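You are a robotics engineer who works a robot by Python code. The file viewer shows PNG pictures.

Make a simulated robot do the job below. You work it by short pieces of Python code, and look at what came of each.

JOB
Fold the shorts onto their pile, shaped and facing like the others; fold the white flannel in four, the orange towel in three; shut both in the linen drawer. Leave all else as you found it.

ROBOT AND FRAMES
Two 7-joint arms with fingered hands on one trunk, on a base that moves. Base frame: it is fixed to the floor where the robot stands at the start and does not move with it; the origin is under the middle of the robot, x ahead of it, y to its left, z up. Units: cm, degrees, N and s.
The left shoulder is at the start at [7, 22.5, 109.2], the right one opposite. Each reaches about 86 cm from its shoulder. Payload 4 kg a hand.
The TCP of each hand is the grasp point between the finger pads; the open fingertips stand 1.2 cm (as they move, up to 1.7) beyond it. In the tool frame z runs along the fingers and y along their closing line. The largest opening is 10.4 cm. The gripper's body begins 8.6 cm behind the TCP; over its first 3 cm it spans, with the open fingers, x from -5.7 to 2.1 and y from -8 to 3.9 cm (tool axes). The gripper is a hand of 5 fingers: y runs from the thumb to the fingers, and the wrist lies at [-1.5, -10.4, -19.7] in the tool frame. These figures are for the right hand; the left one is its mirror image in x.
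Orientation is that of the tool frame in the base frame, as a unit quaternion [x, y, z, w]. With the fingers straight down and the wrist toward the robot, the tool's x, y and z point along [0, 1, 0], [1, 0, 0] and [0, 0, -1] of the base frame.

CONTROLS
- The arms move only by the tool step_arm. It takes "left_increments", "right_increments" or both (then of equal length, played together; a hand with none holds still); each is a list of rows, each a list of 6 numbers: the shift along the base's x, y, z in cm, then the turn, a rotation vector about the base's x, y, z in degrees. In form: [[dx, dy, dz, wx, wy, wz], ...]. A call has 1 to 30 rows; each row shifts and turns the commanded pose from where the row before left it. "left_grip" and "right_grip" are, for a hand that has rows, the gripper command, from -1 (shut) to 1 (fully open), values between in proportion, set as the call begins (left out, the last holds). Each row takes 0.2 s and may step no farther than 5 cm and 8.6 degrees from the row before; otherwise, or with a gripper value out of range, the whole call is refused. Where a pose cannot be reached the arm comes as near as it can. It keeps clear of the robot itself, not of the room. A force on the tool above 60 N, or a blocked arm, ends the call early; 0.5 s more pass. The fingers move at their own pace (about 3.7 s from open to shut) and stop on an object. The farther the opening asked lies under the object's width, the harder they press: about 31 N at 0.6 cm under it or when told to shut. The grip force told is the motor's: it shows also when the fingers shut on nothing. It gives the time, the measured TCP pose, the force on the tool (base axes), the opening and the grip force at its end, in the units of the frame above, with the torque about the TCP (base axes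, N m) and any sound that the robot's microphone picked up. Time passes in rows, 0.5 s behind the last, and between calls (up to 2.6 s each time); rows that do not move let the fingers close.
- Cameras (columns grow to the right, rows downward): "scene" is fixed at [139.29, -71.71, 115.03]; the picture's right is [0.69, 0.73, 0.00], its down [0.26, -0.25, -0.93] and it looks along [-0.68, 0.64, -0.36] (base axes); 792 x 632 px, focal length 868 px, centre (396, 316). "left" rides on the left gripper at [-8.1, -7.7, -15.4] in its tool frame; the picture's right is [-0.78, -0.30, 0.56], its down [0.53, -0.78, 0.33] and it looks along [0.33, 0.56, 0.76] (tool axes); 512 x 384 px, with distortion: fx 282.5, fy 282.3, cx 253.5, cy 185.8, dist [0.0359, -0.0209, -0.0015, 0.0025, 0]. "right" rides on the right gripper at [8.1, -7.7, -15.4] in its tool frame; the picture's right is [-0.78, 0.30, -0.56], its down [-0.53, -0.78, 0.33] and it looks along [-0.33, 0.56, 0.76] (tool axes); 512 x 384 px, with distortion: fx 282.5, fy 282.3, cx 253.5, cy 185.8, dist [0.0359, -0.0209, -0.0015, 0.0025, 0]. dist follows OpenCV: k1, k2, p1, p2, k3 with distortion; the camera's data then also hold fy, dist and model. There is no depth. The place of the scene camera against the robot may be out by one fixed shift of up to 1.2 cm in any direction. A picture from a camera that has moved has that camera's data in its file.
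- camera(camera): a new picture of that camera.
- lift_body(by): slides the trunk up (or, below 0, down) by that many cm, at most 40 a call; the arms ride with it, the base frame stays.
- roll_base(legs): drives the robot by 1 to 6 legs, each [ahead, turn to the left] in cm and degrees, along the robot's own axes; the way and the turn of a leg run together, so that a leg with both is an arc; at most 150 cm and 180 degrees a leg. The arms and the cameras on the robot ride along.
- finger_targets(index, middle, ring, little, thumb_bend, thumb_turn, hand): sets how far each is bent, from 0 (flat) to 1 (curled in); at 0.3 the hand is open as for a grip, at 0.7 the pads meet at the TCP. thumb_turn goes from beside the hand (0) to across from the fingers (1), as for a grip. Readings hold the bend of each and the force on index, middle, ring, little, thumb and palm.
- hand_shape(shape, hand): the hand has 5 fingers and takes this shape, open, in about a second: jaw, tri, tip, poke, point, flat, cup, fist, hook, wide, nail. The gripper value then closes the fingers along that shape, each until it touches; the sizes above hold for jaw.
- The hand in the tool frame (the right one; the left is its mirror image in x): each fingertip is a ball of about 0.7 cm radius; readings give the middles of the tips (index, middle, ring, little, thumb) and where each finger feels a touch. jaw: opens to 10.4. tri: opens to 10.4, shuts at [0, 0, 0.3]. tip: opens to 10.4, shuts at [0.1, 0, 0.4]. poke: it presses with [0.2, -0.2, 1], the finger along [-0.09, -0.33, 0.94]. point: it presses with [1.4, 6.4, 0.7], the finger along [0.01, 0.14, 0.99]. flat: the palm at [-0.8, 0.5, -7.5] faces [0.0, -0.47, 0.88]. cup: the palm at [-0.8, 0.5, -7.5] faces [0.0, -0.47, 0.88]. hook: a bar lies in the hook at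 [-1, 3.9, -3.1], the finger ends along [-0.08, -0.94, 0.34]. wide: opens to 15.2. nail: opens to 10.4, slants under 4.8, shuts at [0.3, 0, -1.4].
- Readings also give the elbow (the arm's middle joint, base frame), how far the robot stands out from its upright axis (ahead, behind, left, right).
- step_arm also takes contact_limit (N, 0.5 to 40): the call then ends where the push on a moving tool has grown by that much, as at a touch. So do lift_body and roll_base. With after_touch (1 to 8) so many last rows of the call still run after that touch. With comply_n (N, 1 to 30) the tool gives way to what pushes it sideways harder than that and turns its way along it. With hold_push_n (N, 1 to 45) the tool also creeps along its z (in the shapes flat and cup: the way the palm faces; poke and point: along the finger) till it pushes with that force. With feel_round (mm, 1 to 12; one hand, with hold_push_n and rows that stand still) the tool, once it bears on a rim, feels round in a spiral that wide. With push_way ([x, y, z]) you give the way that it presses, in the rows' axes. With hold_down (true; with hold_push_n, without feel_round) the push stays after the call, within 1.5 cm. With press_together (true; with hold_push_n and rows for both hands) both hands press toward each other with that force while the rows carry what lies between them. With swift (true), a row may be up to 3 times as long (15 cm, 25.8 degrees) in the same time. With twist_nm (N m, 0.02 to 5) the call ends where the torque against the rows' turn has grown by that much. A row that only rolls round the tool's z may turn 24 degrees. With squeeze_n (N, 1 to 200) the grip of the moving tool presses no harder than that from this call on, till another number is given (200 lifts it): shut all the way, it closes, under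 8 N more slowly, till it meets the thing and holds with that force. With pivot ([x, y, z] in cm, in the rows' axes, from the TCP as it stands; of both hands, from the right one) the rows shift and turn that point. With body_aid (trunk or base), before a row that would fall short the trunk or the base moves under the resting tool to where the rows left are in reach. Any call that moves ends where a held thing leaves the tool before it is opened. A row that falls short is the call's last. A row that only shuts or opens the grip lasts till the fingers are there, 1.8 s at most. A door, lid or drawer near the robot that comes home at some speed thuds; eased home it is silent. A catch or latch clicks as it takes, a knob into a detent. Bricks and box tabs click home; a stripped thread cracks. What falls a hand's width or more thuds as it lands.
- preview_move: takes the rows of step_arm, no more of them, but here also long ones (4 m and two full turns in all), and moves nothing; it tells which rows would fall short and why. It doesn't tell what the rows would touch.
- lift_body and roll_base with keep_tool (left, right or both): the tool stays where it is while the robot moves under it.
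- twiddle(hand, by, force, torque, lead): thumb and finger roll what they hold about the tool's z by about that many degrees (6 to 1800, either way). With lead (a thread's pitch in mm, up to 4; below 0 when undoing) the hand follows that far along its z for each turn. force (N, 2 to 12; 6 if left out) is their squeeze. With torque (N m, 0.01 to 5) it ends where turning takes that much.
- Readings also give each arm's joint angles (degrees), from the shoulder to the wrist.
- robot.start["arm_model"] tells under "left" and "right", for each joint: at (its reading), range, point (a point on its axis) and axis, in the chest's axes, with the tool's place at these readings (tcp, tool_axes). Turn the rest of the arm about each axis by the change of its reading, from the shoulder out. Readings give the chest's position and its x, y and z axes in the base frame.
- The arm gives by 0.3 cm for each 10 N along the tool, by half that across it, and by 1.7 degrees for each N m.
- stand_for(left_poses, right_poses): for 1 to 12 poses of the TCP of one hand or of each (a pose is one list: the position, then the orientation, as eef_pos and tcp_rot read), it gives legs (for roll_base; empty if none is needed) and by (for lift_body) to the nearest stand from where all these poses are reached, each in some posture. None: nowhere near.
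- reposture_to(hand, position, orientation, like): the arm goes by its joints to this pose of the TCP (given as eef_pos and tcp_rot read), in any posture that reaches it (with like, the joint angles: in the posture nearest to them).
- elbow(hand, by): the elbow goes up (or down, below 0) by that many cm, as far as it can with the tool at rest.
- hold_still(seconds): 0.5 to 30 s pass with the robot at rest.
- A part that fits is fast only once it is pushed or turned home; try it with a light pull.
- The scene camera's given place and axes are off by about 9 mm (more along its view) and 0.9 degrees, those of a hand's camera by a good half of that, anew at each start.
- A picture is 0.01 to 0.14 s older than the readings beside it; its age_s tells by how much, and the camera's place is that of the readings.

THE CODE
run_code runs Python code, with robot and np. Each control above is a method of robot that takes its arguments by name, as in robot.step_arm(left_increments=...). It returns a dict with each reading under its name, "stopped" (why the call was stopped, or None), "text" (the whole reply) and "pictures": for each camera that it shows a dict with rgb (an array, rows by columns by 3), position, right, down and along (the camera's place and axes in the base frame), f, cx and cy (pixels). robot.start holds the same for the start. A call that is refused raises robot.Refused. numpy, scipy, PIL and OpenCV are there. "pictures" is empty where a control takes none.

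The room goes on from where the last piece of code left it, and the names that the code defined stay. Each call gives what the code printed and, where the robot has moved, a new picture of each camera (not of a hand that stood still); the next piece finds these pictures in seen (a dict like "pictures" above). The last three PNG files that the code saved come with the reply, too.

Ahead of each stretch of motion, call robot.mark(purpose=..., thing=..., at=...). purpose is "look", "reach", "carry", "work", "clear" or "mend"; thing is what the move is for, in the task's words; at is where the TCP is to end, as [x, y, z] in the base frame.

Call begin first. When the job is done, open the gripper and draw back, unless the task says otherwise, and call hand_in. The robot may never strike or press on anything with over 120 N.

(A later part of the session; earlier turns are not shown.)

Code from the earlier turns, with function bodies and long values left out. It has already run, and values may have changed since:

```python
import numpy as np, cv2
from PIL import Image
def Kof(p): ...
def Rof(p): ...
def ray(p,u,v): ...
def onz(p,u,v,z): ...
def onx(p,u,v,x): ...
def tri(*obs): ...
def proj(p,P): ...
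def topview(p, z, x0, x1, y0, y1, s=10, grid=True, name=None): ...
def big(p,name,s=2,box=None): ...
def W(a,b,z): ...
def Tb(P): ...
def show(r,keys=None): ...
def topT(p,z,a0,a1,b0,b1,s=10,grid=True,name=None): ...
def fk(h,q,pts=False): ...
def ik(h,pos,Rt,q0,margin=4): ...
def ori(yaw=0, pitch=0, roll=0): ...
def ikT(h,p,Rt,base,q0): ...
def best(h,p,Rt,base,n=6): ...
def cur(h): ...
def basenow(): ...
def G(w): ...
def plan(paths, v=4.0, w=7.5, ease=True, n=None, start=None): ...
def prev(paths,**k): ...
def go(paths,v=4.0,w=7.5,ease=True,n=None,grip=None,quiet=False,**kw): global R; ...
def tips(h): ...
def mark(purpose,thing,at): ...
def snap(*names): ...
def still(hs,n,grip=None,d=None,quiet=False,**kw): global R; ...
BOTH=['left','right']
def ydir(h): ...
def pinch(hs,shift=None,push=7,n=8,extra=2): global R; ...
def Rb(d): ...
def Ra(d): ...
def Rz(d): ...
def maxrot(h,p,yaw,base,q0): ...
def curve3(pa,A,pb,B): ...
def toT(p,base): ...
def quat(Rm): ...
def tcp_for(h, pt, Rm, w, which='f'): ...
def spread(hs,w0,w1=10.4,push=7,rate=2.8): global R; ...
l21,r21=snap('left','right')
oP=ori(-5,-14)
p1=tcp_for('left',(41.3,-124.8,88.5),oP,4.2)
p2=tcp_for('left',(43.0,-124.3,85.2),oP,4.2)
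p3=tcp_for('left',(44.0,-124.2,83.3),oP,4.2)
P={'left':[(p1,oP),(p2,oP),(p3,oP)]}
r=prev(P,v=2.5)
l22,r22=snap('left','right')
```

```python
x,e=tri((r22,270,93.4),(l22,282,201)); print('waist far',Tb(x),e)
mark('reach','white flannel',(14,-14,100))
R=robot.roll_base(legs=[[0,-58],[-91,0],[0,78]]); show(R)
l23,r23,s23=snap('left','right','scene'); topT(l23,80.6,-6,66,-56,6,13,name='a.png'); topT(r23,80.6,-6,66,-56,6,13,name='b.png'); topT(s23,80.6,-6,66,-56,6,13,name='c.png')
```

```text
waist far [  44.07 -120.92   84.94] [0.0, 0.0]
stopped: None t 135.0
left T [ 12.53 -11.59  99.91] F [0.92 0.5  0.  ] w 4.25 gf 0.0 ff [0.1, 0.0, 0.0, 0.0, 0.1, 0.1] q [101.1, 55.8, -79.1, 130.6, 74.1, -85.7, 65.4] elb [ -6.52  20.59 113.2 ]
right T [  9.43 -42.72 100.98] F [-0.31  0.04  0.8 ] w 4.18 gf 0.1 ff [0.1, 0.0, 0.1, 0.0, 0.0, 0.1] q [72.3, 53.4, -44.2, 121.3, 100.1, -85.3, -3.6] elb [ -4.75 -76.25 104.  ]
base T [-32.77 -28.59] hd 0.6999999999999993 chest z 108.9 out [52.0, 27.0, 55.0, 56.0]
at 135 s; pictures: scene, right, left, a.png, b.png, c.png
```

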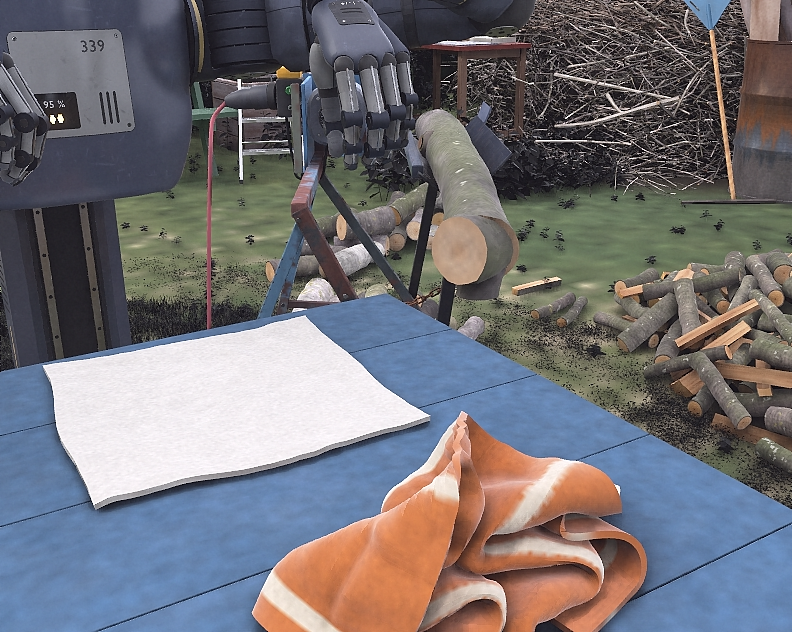

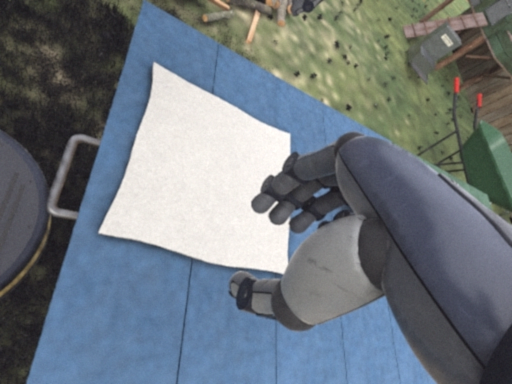

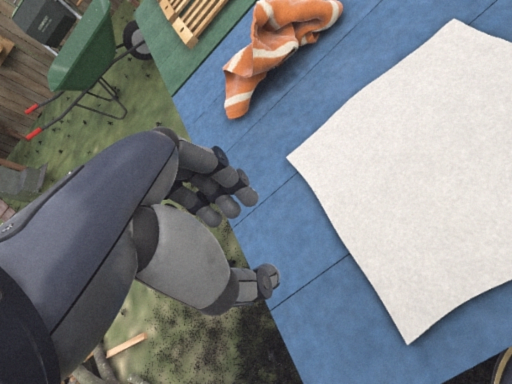

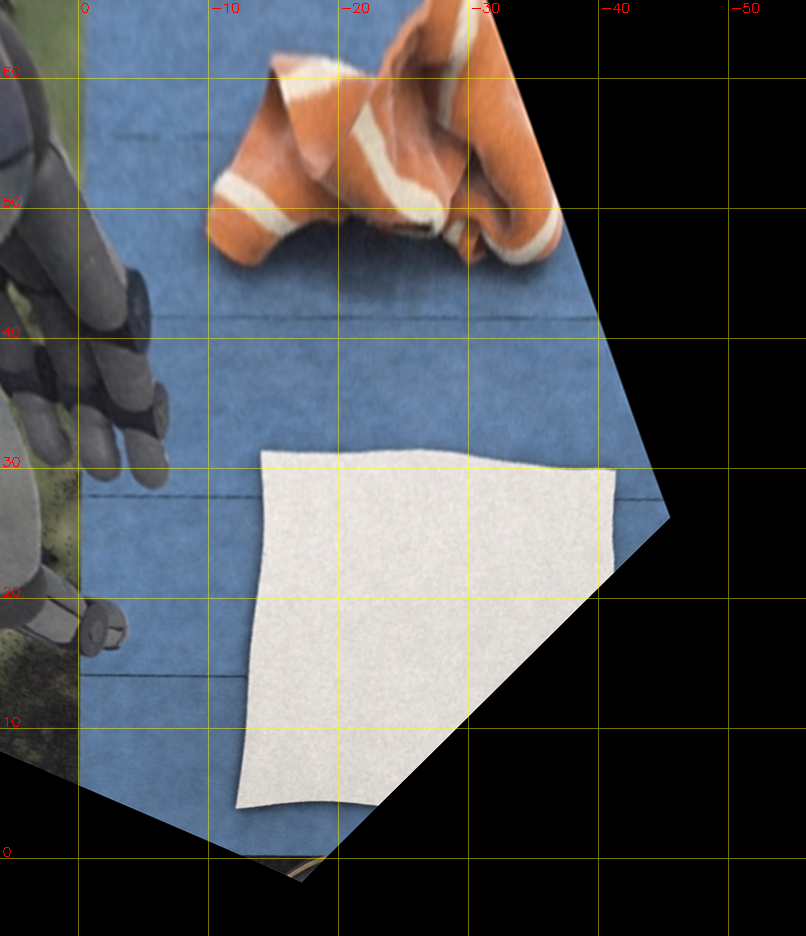

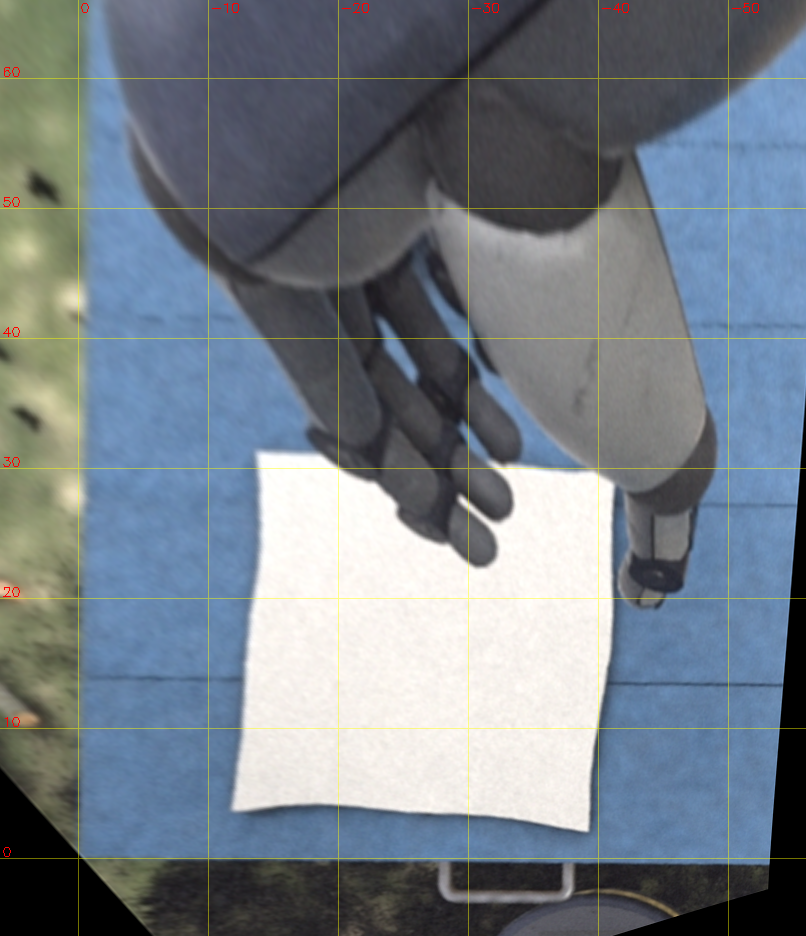

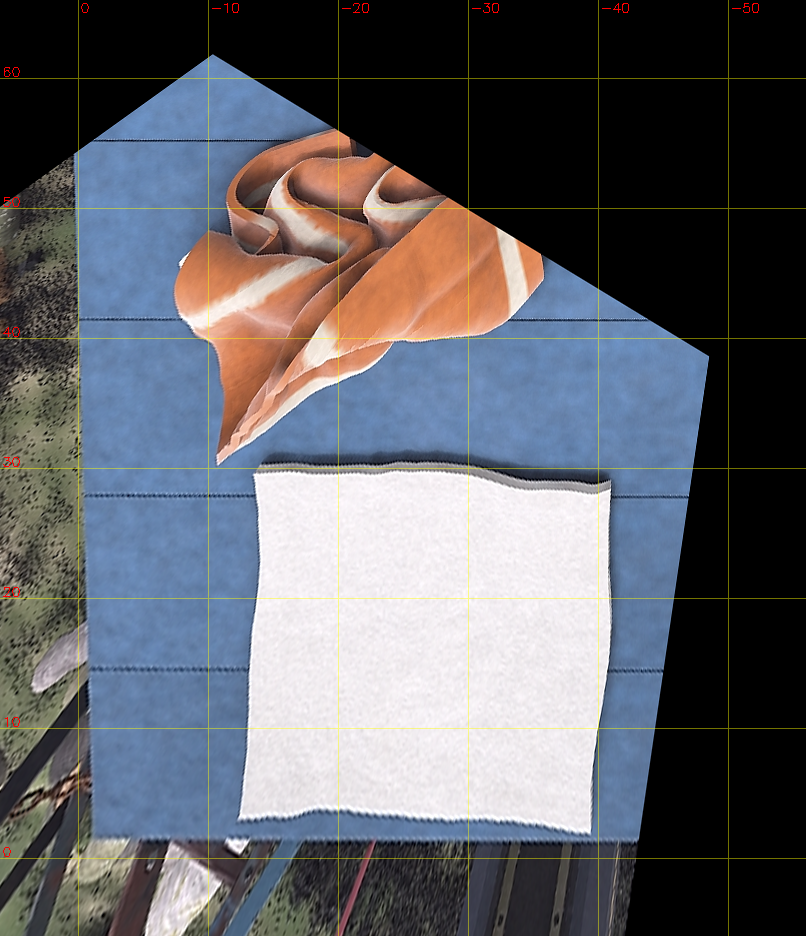

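```python
for n,a,b,c in [('FL',(287,157),(290,133),(430,416)),('NL',(408,344),(154,63),(306,316))]:
    x,e=tri((l23,*a),(r23,*b)); print(n,Tb(x),e, Tb(tri((l23,*a),(r23,*b),(s23,*c))[0]))
oL=ori(-9); oR=ori(2.5)
pL=np.array([17.75,-15.5,81.9]); pR=np.array([16.1,-38.8,81.9])
mark('reach','white flannel',pL)
P={'left':[(pL+[-.3,.3,6],oL),(pL,oL)],'right':[(pR+[-.3,-.3,6],oR),(pR,oR)]}
r=prev(P,v=3.2)
if 'every row is in reach' in r['text']:
    go(P,v=3.2,grip={'left':5.2,'right':5.2}); still(BOTH,4,hold_push_n=7)
    mark('work','white flannel',pL)
    pinch(BOTH,0,push=7,n=10,extra=1); print(R['left_fingertips'],R['right_fingertips'])
```

```text
FL [ 30.6  -14.34  81.28] [0.04, 0.04] [ 30.65 -14.29  81.22]
NL [  3.76 -12.29  80.79] [0.05, 0.05] [  3.74 -12.4   80.81]
13 rows: every row is in reach
left fingertips at the last pose, as now bent (base frame): [[84.3, -26.0, 81.5], [84.9, -24.4, 81.5], [85.5, -22.9, 81.8], [86.2, -21.5, 83.1], [79.2, -23.4, 81.6]]
right fingertips at the last pose, as now bent (base frame): [[78.3, -46.8, 81.5], [78.1, -48.4, 81.5], [77.9, -50.0, 81.9], [77.7, -51.6, 83.1], [72.6, -46.4, 81.6]]
stopped: None t 138.1
left T [ 17.74 -15.49  81.87] F [ 0.57 -0.29  0.  ] w 5.04 gf 0.1 ff [0.0, 0.0, 0.1, 0.1, 0.1, 0.0] q [80.1, 46.2, -92.7, 121.2, 43.6, -71.8, 73.1] elb [ -2.36  16.87 104.6 ]
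right T [ 16.11 -38.81  81.91] F [-0.76 -1.7   1.1 ] w 4.99 gf 0.1 ff [0.0, 0.0, 0.0, 0.1, 0.0, 0.0] q [59.4, 40.0, -70.3, 124.3, 34.4, -91.3, 72.1] elb [ -2.02 -70.36  96.  ]
base T [-32.77 -28.59] hd 0.6999999999999993 chest z 108.87 out [57.0, 27.0, 52.0, 50.0]
stopped: None t 139.4
left T [ 17.79 -15.51  81.46] F [0.21 0.45 7.3 ] w 5.17 gf 0.1 ff [0.1, 0.1, 0.0, 0.0, 0.1, 0.0] q [79.4, 46.1, -92.8, 120.8, 42.6, -71.3, 73.3] elb [ -2.36  16.88 104.3 ]
right T [ 16.06 -38.8   81.49] F [ 0.32 -2.49  4.1 ] w 5.02 gf 0.0 ff [0.0, 0.0, 0.0, 0.0, 0.1, 0.0] q [58.8, 40.1, -70.6, 124.1, 33.5, -90.8, 72.1] elb [ -2.11 -70.38  95.7 ]
base T [-32.77 -28.59] hd 0.6999999999999993 chest z 108.86 out [58.0, 27.0, 51.0, 50.0]
stopped: None t 144.1
left T [ 17.74 -15.58  81.53] F [-0.7  -0.56  6.1 ] w 0.0 gf 31.2 ff [0.1, 0.0, 0.1, 0.1, 0.0, 0.1] q [79.3, 46.1, -92.7, 120.9, 42.7, -71.2, 73.3] elb [ -2.36  16.88 104.3 ]
right T [ 16.03 -38.69  81.51] F [ 0.94 -0.11  7.5 ] w 0.0 gf 30.4 ff [0.0, 0.0, 0.1, 0.0, 0.0, 0.1] q [58.7, 40.0, -70.5, 124.1, 33.5, -90.7, 72.1] elb [ -2.13 -70.28  95.7 ]
base T [-32.77 -28.59] hd 0.6999999999999993 chest z 108.86 out [55.0, 27.0, 51.0, 50.0]
[[-0.6, 0.61, 0.57], [1.36, 0.22, 0.38], [2.73, -0.1, 0.0], [4.38, 0.23, -1.19], [-0.02, -0.72, 0.29]] [[0.67, 0.42, 0.42], [-1.44, 0.34, 0.45], [-2.76, -0.12, 0.02], [-4.17, 0.24, -1.23], [0.13, -1.0, 0.23]]
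at 144 s; pictures: scene, right, left
```

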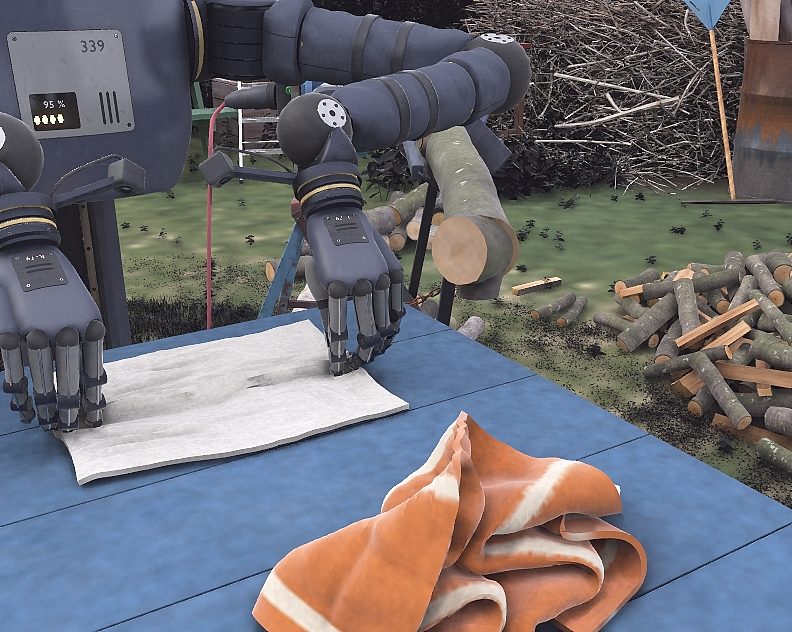

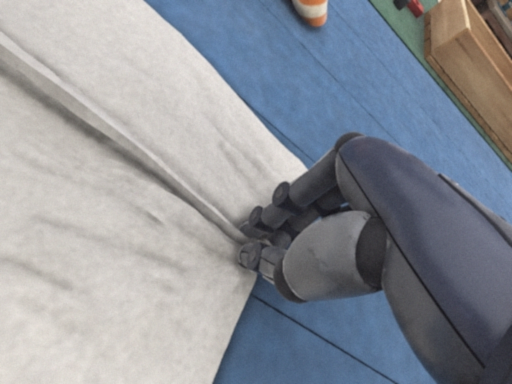

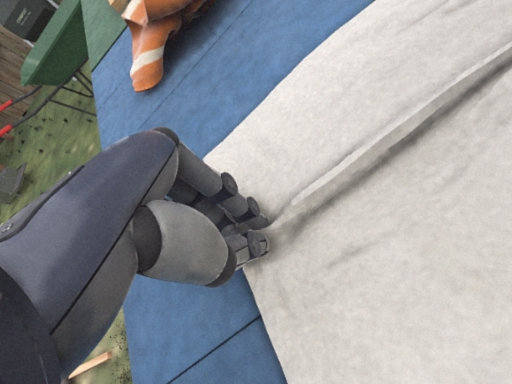

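```python
l24,r24,s24=snap('left','right','scene')
a=topT(s23,80.8,-2,36,-48,-6,14); b=topT(s24,80.8,-2,36,-48,-6,14); Image.fromarray(np.hstack([a,b])).save('a.png')
a=topT(l24,80.8,-2,36,-48,-6,14); b=topT(r24,80.8,-2,36,-48,-6,14); Image.fromarray(np.hstack([a,b])).save('b.png')
```

```text
at 144 s; pictures: a.png, b.png
```

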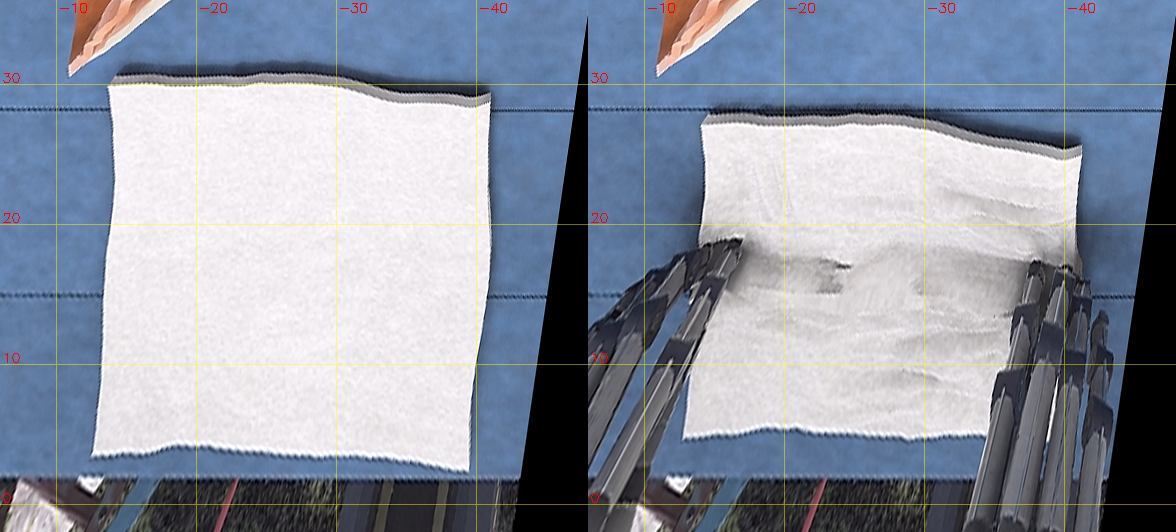

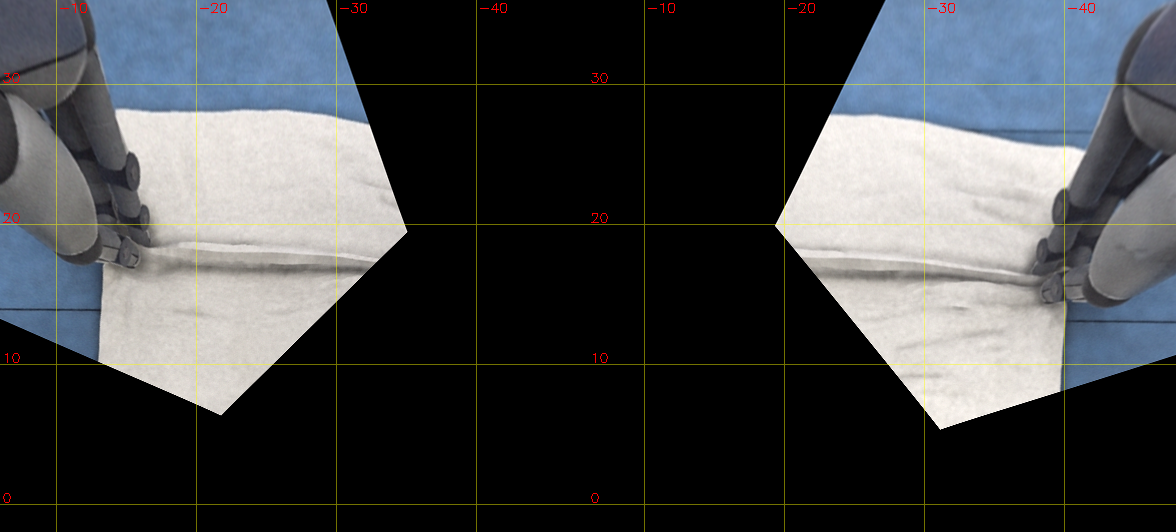

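```python
cl,cr=cur('left')[0],cur('right')[0]
mark('work','white flannel',(30,-15.5,96.5))
def two(da,z,pit,sp=0.2): return (np.array([cl[0]+da,cl[1]+sp,z]),Rb(-pit)@oL),(np.array([cr[0]+da,cr[1]-sp,z]),Rb(-pit)@oR)
wp=[two(2,86,0),two(8,93.5,10),two(12.5,97,30)]
P={'left':[w[0] for w in wp],'right':[w[1] for w in wp]}
r=prev(P,v=2.2,w=5)
if 'every row is in reach' in r['text']: go(P,v=2.2,w=5)
```

```text
13 rows: every row is in reach
left fingertips at the last pose, as now bent (base frame): [[94.7, -27.6, 96.3], [94.9, -25.7, 96.4], [95.0, -24.3, 96.7], [95.2, -22.7, 98.0], [93.7, -26.6, 95.9]]
right fingertips at the last pose, as now bent (base frame): [[88.4, -49.1, 96.4], [87.9, -51.1, 96.5], [87.1, -52.3, 96.7], [86.5, -53.7, 97.9], [87.0, -49.5, 95.9]]
stopped: None t 147.2
left T [ 30.18 -15.32  96.53] F [-0.5  -0.52 -0.8 ] w 0.0 gf 31.0 ff [0.0, 0.0, 0.0, 0.1, 0.1, 0.0] q [86.7, 44.2, -86.4, 114.2, 25.5, -66.6, 71.6] elb [ -1.25  15.99 107.6 ]
right T [ 28.59 -38.93  96.69] F [-0.39 -0.59  0.9 ] w 0.0 gf 31.1 ff [0.0, 0.0, 0.1, 0.1, 0.0, 0.1] q [69.3, 37.7, -66.4, 117.8, 16.7, -83.0, 67.0] elb [  0.62 -69.29 100.1 ]
base T [-32.77 -28.59] hd 0.6999999999999993 chest z 108.94 out [66.0, 27.0, 51.0, 49.0]
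at 147 s; pictures: scene, right, left
```

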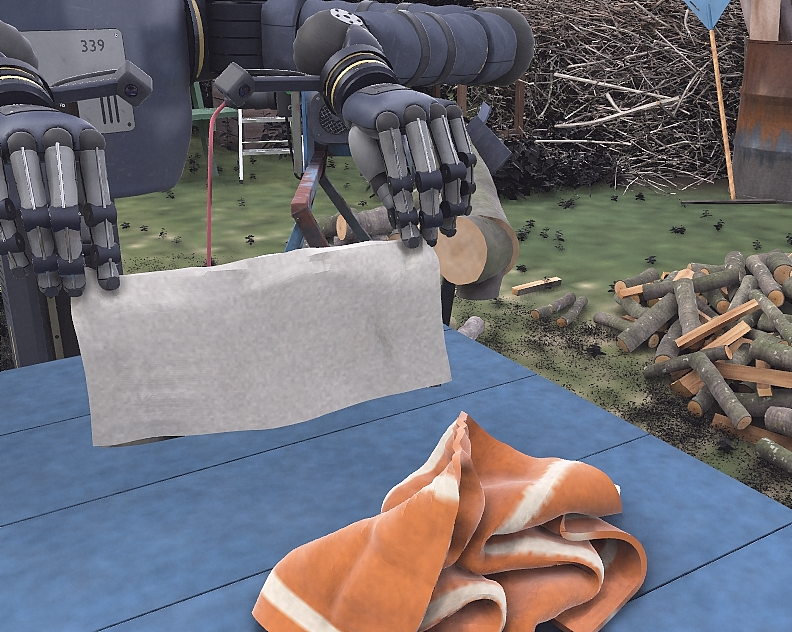

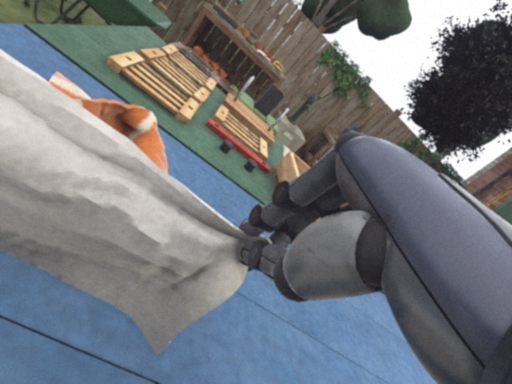

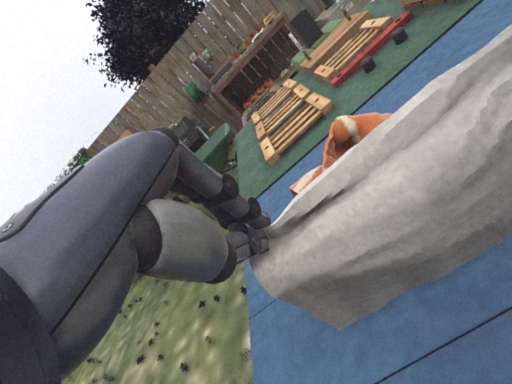

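```python
wp=[two(11.8,93.3,34),two(7.5,89.3,38),two(2.5,85,42),two(-0.3,83,42)]
mark('work','white flannel',wp[-1][0][0])
P={'left':[w[0] for w in wp],'right':[w[1] for w in wp]}
r=prev(P,v=2,w=5)
if 'every row is in reach' in r['text']: go(P,v=2,w=5)
```

```text
12 rows: every row is in reach
left fingertips at the last pose, as now bent (base frame): [[82.2, -25.3, 82.9], [82.5, -23.7, 82.9], [82.5, -21.7, 83.2], [82.4, -20.1, 84.4], [81.4, -24.3, 82.3]]
right fingertips at the last pose, as now bent (base frame): [[76.0, -46.4, 83.0], [75.2, -48.3, 82.9], [74.5, -49.6, 83.0], [73.7, -50.9, 84.1], [74.7, -46.8, 82.2]]
stopped: None t 150.1
left T [ 17.51 -15.36  83.01] F [ 0.65 -1.6   0.  ] w 0.0 gf 30.6 ff [0.1, 0.0, 0.0, 0.0, 0.1, 0.0] q [61.0, 48.9, -100.2, 132.1, -26.2, -80.5, 91.7] elb [-6.16 17.91 97.3 ]
right T [ 15.77 -38.93  82.9 ] F [ 0.06  1.14 -0.3 ] w 0.0 gf 31.9 ff [0.1, 0.0, 0.1, 0.1, 0.1, 0.0] q [43.8, 43.3, -85.4, 133.5, -31.8, -87.6, 85.5] elb [ -7.43 -71.81  90.7 ]
base T [-32.77 -28.59] hd 0.6999999999999993 chest z 108.87 out [52.0, 27.0, 53.0, 50.0]
at 150 s; pictures: scene, right, left
```

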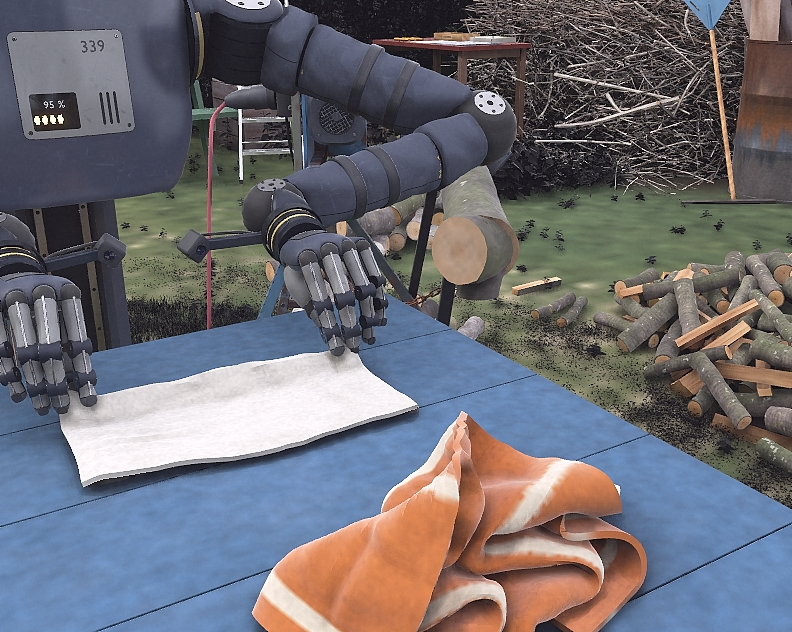

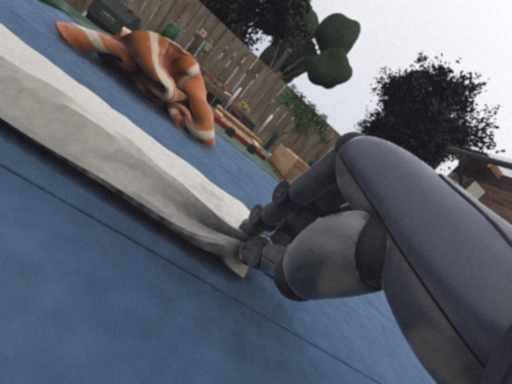

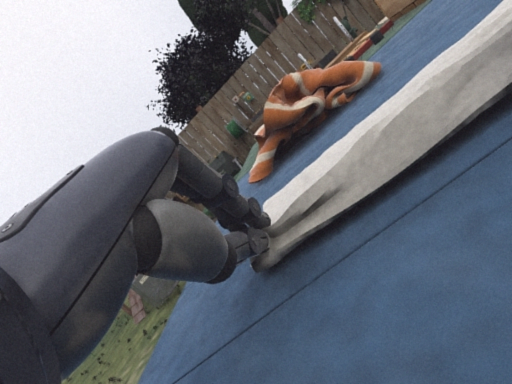

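```python
mark('clear','white flannel',(12,-8,95))
cl,cr=cur('left')[0],cur('right')[0]
still(BOTH,4,grip={'left':3.2,'right':3.2},quiet=True)
P={'left':[(cl+[-2.5,0,0.6],Rb(-36)@oL),(cl+[-4,0.5,4],Rb(-25)@oL),((14,-7,94),ori(-25,8)),((15,-3,99),ori(-35))],
   'right':[(cr+[-2.5,0,0.6],Rb(-36)@oR),(cr+[-4,0,4],Rb(-25)@oR),((16,-35,91),ori(45,8)),((21,-29,91),ori(86,2))]}
r=prev(P,v=3)
if 'every row is in reach' in r['text']:
    go(P,v=3)
l25,r25,s25=snap('left','right','scene')
Image.fromarray(np.hstack([topT(p,81.3,6,38,-48,-6,14) for p in (l25,r25)])).save('a.png'); topT(s25,81.3,6,38,-48,-6,14,name='b.png')
```

```text
16 rows: right hand would fall short: row 3, 4 (row 3: joint 4 at its end (1 is at the shoulder); short by 0.4 cm and 1.0 degrees; another posture of the arm reaches the last pose; with body_aid the robot looks for a place from which the rows are in reach)
left fingertips at the last pose, as now bent (base frame): [[83.0, -13.8, 98.5], [84.2, -12.6, 98.5], [85.4, -11.5, 98.9], [86.6, -10.6, 100.1], [80.2, -9.9, 98.6]]
right fingertips at the last pose, as now bent (base frame): [[82.4, -35.9, 90.7], [84.0, -36.4, 90.7], [85.5, -36.9, 91.1], [87.0, -37.0, 92.3], [81.6, -40.6, 90.6]]
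at 152 s; pictures: scene, right, left, a.png, b.png
```

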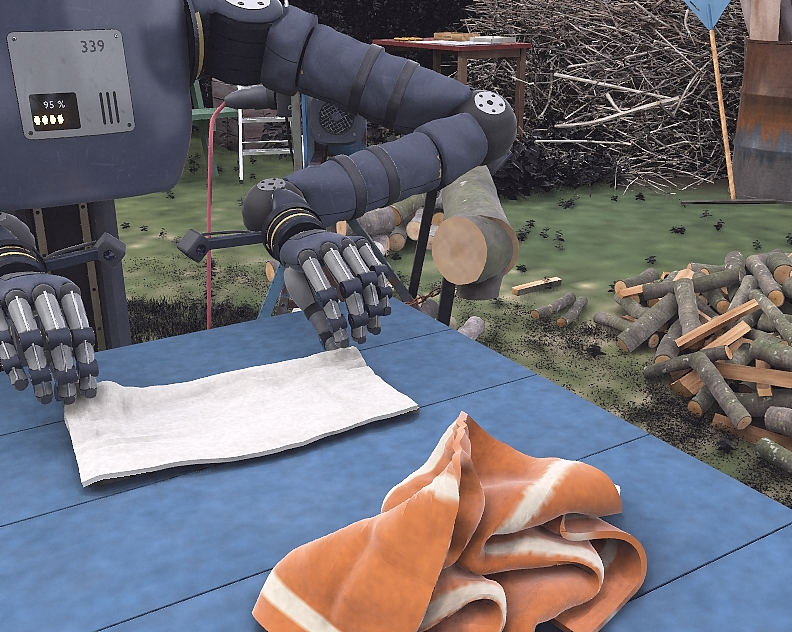

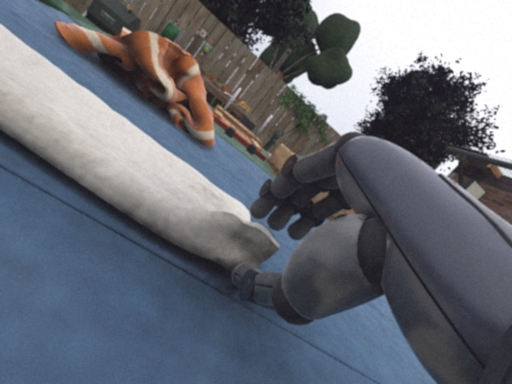

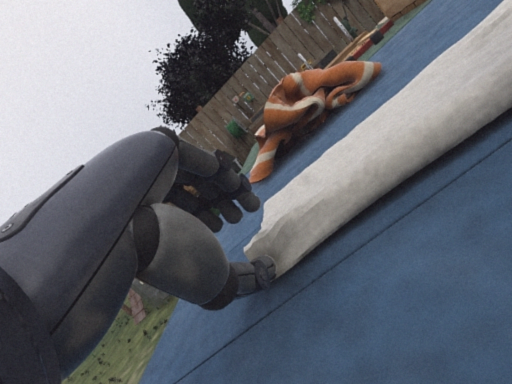

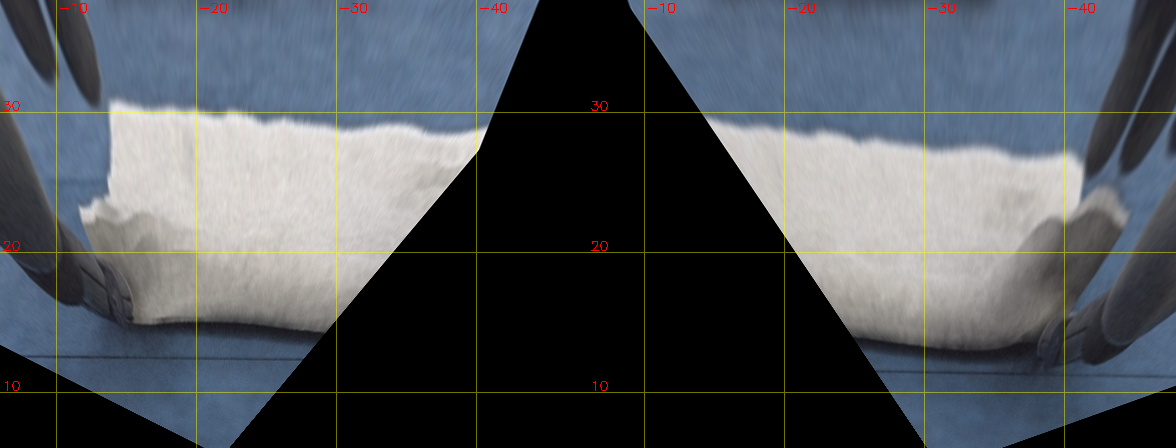

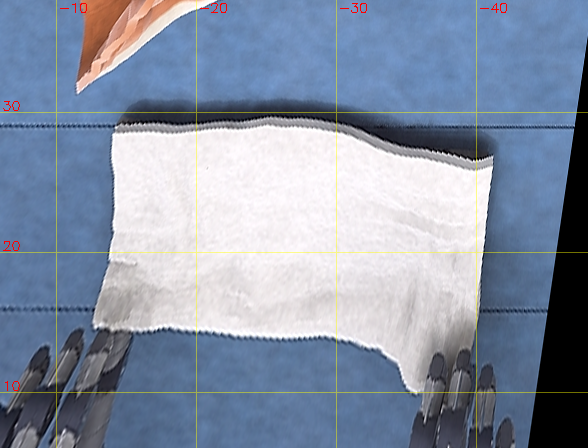

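```python
P={'left':[(cl+[-1.2,0,0.6],Rb(-35)@oL),(cl+[-2,0.5,5],Rb(-20)@oL),((15,-7,94),ori(-25,8)),((15,-3,99),ori(-35))],
   'right':[(cr+[-1.2,0,0.6],Rb(-35)@oR),(cr+[-2,0,5],Rb(-20)@oR),((17,-35,91),ori(45,8)),((21,-29,91),ori(86,2))]}
r=prev(P,v=3)
if 'every row is in reach' in r['text']:
    go(P,v=3)
l25,r25,s25=snap('left','right','scene')
Image.fromarray(np.hstack([topT(p,81.3,6,38,-48,-6,14) for p in (l25,r25)])).save('a.png'); topT(s25,81.3,6,38,-48,-6,14,name='b.png')
```

```text
16 rows: every row is in reach
left fingertips at the last pose, as now bent (base frame): [[83.0, -13.7, 98.5], [84.2, -12.6, 98.5], [85.4, -11.5, 98.9], [86.6, -10.6, 100.1], [80.2, -9.9, 98.6]]
right fingertips at the last pose, as now bent (base frame): [[82.3, -35.9, 90.7], [84.0, -36.4, 90.7], [85.5, -36.9, 91.1], [87.0, -37.0, 92.3], [81.6, -40.6, 90.6]]
stopped: None t 155.3
left T [15.   -2.96 98.95] F [ 0.18 -0.37 -1.  ] w 3.19 gf 0.0 ff [0.0, 0.1, 0.0, 0.0, 0.0, 0.1] q [95.3, 71.9, -77.1, 118.9, 91.9, -68.6, 13.3] elb [-14.32  25.07 110.4 ]
right T [ 20.95 -29.01  91.04] F [ 0.01 -0.51  0.4 ] w 3.28 gf 0.0 ff [0.1, 0.1, 0.0, 0.0, 0.0, 0.0] q [74.4, 27.7, -64.5, 89.7, 94.0, -72.8, -28.7] elb [  3.95 -64.28 101.6 ]
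base T [-32.77 -28.59] hd 0.6999999999999993 chest z 108.81 out [60.0, 27.0, 60.0, 44.0]
at 155 s; pictures: scene, right, left, a.png, b.png
```

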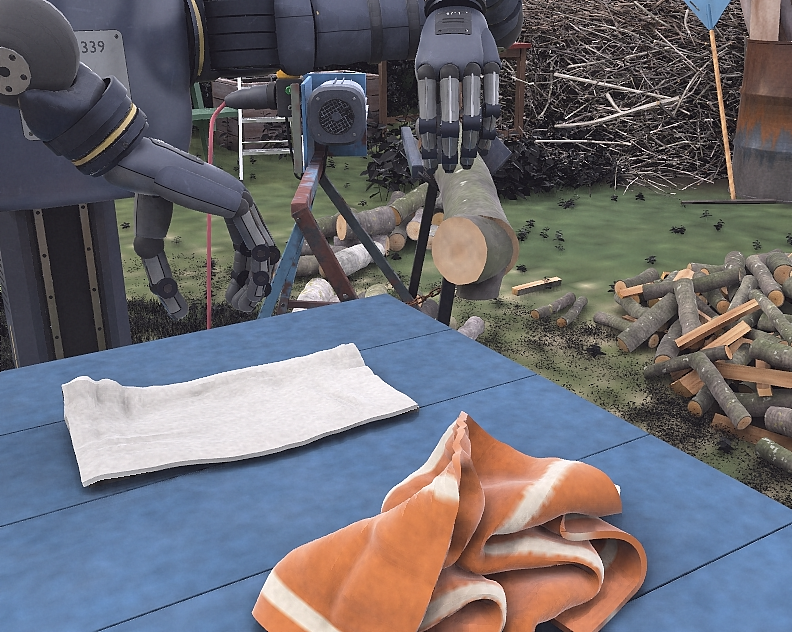

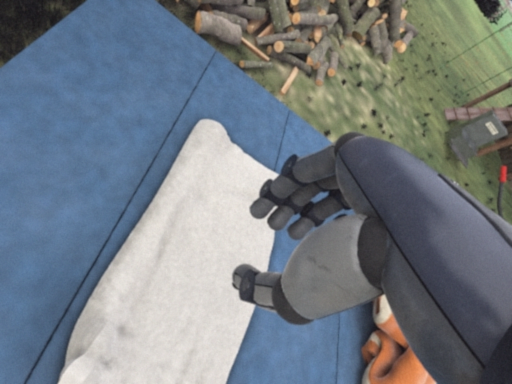

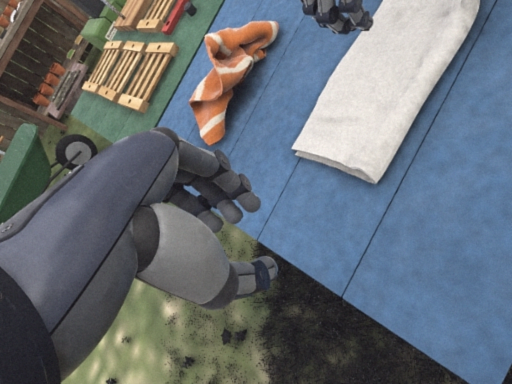

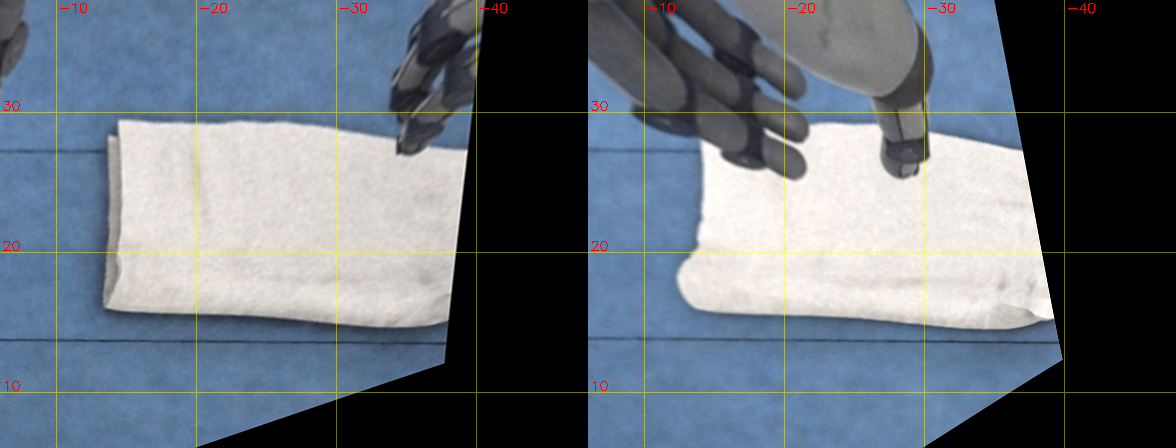

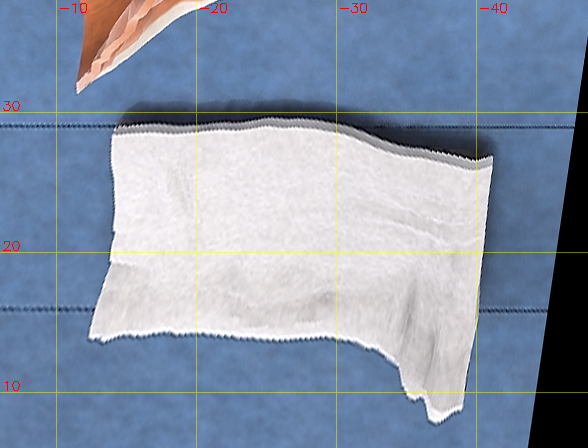

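```python
oR=ori(87); pR=np.array([21.8,-27.3,82.0])
mark('reach','white flannel',pR)
go({'right':[(pR+[0,-.2,4],oR),(pR,oR)]},v=2,grip={'right':6.0},quiet=True); still(['right'],4,hold_push_n=8)
mark('work','white flannel',pR)
pinch(['right'],0,push=8,n=11,extra=1); print(R['right_fingertips'])
l26,r26,s26=snap('left','right','scene')
Image.fromarray(np.hstack([topT(p,81.3,6,38,-48,-6,14) for p in (l26,s26)])).save('a.png')
```

```text
stopped: None t 158.4
left T [14.92 -3.   98.96] F [ 0.41 -0.01 -1.7 ] w 3.19 gf 0.1 ff [0.0, 0.0, 0.1, 0.0, 0.0, 0.0] q [95.3, 71.9, -77.2, 118.9, 91.8, -68.5, 13.4] elb [-14.32  25.07 110.4 ]
right T [ 21.87 -27.26  81.65] F [-0.28 -3.02  7.5 ] w 6.03 gf 0.1 ff [0.0, 0.0, 0.0, 0.0, 0.1, 0.0] q [67.9, 23.8, -69.9, 83.5, 88.6, -66.1, -34.6] elb [  3.69 -62.09  97.8 ]
base T [-32.77 -28.59] hd 0.6999999999999993 chest z 108.84 out [61.0, 27.0, 60.0, 42.0]
stopped: None t 163.7
left T [14.92 -2.97 98.98] F [ 0.1  -0.49 -1.7 ] w 3.19 gf 0.0 ff [0.0, 0.0, 0.1, 0.1, 0.0, 0.0] q [95.3, 71.9, -77.2, 118.9, 91.8, -68.5, 13.4] elb [-14.32  25.07 110.4 ]
right T [ 21.87 -27.22  81.75] F [ 0.21 -1.49  7.7 ] w 0.0 gf 30.9 ff [0.0, 0.1, 0.1, 0.0, 0.1, 0.0] q [67.9, 23.8, -69.8, 83.6, 88.5, -66.3, -34.6] elb [  3.69 -62.09  97.9 ]
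base T [-32.77 -28.59] hd 0.6999999999999993 chest z 108.84 out [61.0, 27.0, 60.0, 42.0]
[[0.56, 0.54, 0.52], [-0.73, 0.58, 0.49], [-2.78, 0.0, -0.01], [-4.26, 0.24, -1.18], [0.17, -1.41, 0.38]]
at 164 s; pictures: scene, right, a.png
```

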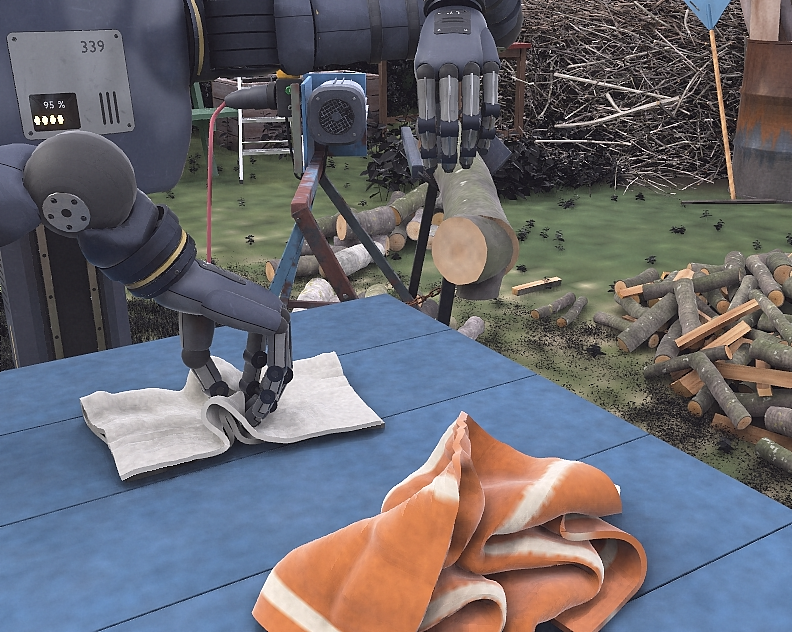

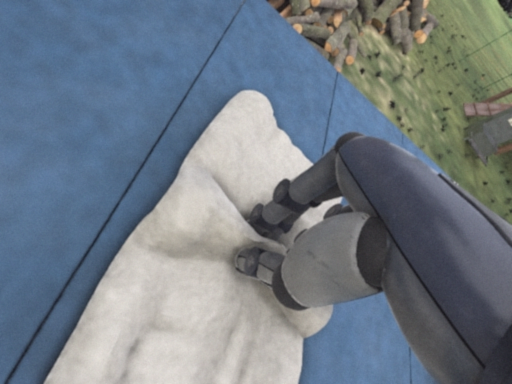

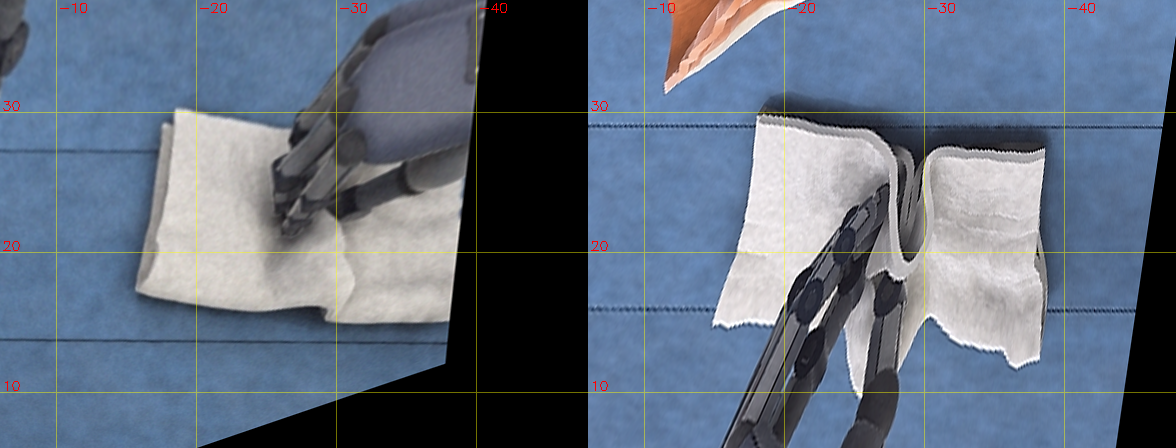

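```python
mark('work','white flannel',(22,-31.5,83.6))
def one(b,z,pit): return (np.array([21.9+0.052*(b+27.3),b,z]),ori(87,pit))
P1={'right':[one(-26,86,0),one(-22,92.5,12),one(-19,96,32)]}
r=prev(P1,v=2.2,w=5)
if 'every row is in reach' in r['text']: go(P1,v=2.2,w=5)
```

```text
11 rows: every row is in reach
right fingertips at the last pose, as now bent (base frame): [[85.2, -28.0, 95.4], [86.6, -28.4, 95.3], [88.3, -29.6, 95.5], [89.7, -30.4, 96.6], [85.3, -29.9, 94.5]]
stopped: None t 166.2
left T [15.01 -2.96 98.92] F [-0.14  0.17 -0.4 ] w 3.19 gf 0.1 ff [0.0, 0.0, 0.0, 0.0, 0.1, 0.1] q [95.2, 71.9, -77.2, 119.0, 91.8, -68.4, 13.4] elb [-14.33  25.07 110.49]
right T [ 22.3  -19.13  95.48] F [ 1.33 -0.02  0.6 ] w 0.0 gf 30.8 ff [0.0, 0.1, 0.0, 0.1, 0.0, 0.0] q [63.8, 19.8, -53.2, 84.8, 101.7, -56.0, -40.3] elb [  3.59 -60.17  96.1 ]
base T [-32.77 -28.59] hd 0.6999999999999993 chest z 108.93 out [61.0, 27.0, 60.0, 40.0]
at 166 s; pictures: scene, right
```

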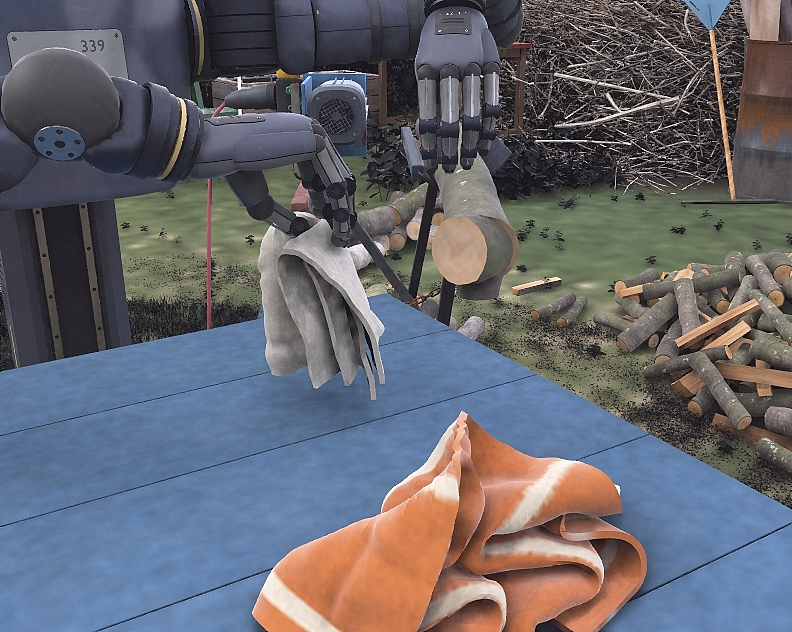

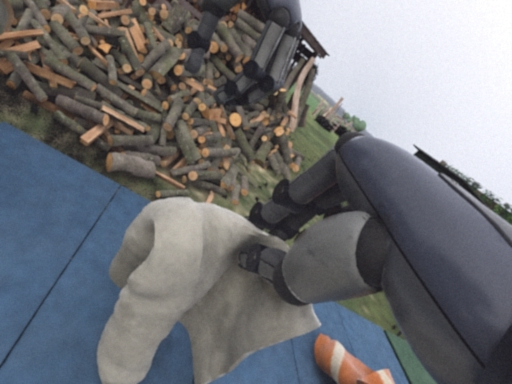

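```python
P1={'right':[one(-19.5,92.3,42),one(-25,89.5,44),one(-30.5,85.5,44),one(-33.5,83.3,42)]}
r=prev(P1,v=2,w=5)
if 'every row is in reach' in r['text']: go(P1,v=2,w=5)
l27,=snap('left'); big(l27,'a.png',3,(250,0,512,250))
```

```text
12 rows: every row is in reach
right fingertips at the last pose, as now bent (base frame): [[81.4, -41.7, 83.4], [83.2, -42.2, 83.2], [84.6, -43.6, 83.3], [85.9, -44.6, 84.3], [81.7, -43.4, 82.4]]
stopped: None t 170.9
left T [14.98 -2.97 98.94] F [ 0.06  0.22 -0.4 ] w 3.19 gf 0.0 ff [0.1, 0.0, 0.0, 0.0, 0.0, 0.0] q [95.3, 71.9, -77.1, 118.9, 91.8, -68.5, 13.4] elb [-14.33  25.07 110.4 ]
right T [ 21.57 -33.48  83.34] F [ 1.01 -0.91  2.1 ] w 0.0 gf 30.4 ff [0.0, 0.0, 0.0, 0.0, 0.0, 0.0] q [38.4, 32.5, -37.3, 82.8, 118.9, -62.5, -74.1] elb [ -6.25 -67.27  87.5 ]
base T [-32.77 -28.59] hd 0.6999999999999993 chest z 108.83 out [60.0, 27.0, 60.0, 47.0]
at 171 s; pictures: scene, right, a.png
```

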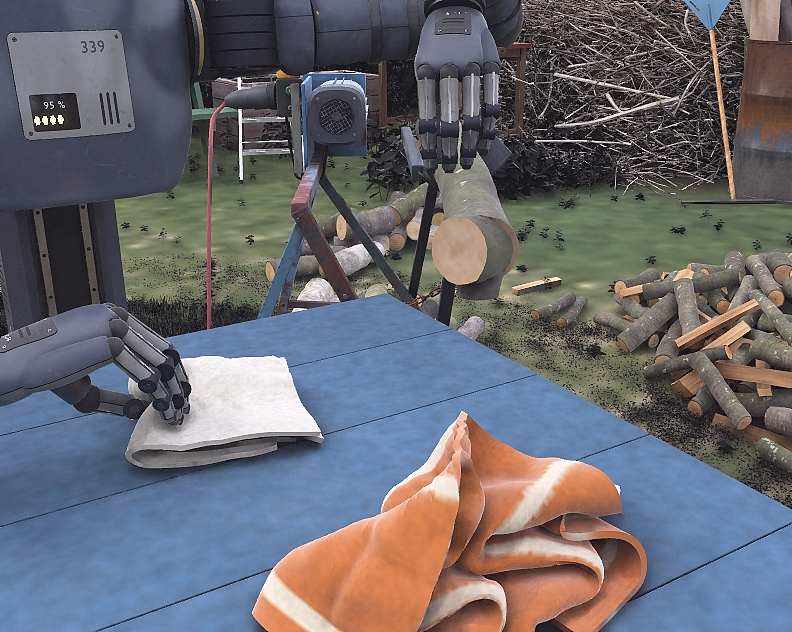

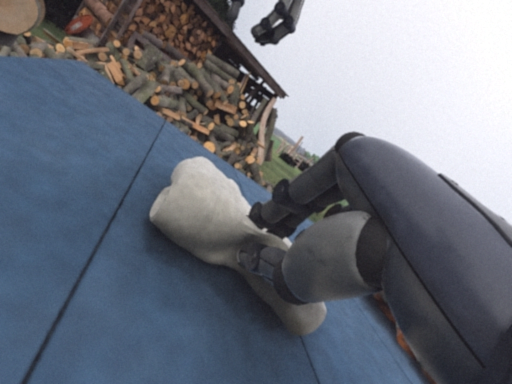

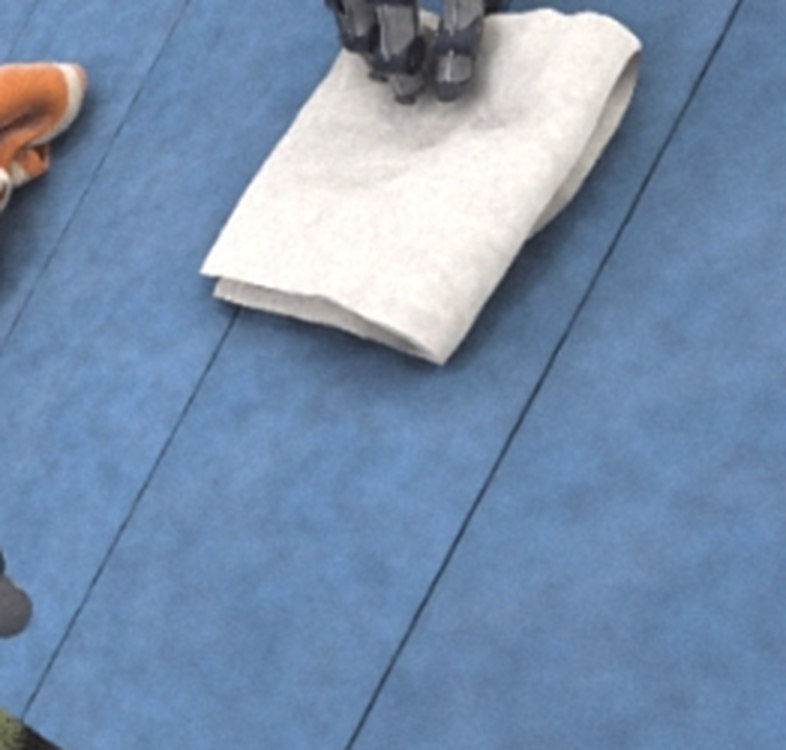

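```python
s27,r27=snap('scene','right'); big(s27,'a.png',4,(100,330,350,490)); 
print(Tb(onz(s27,278,447,80.5)),Tb(onz(s27,323,436,81.5)),Tb(onz(s27,127,458,81.3)))
x,e=tri((s27,322,435),(l27,250+202/3,272/3)); print(Tb(x),e)
x,e=tri((s27,284,358),(l27,250+442/3,360/3)); print(Tb(x),e)
topT(l27,81.8,6,38,-48,-6,18,name='b.png')
```

```text
[ 27.61 -26.56  80.5 ] [ 29.5  -23.52  81.5 ] [ 24.51 -37.48  81.3 ]
[ 29.7  -23.76  81.76] [0.06, 0.06]
[ 16.64 -20.94  82.67] [0.0, 0.0]
at 171 s; pictures: a.png, b.png
```

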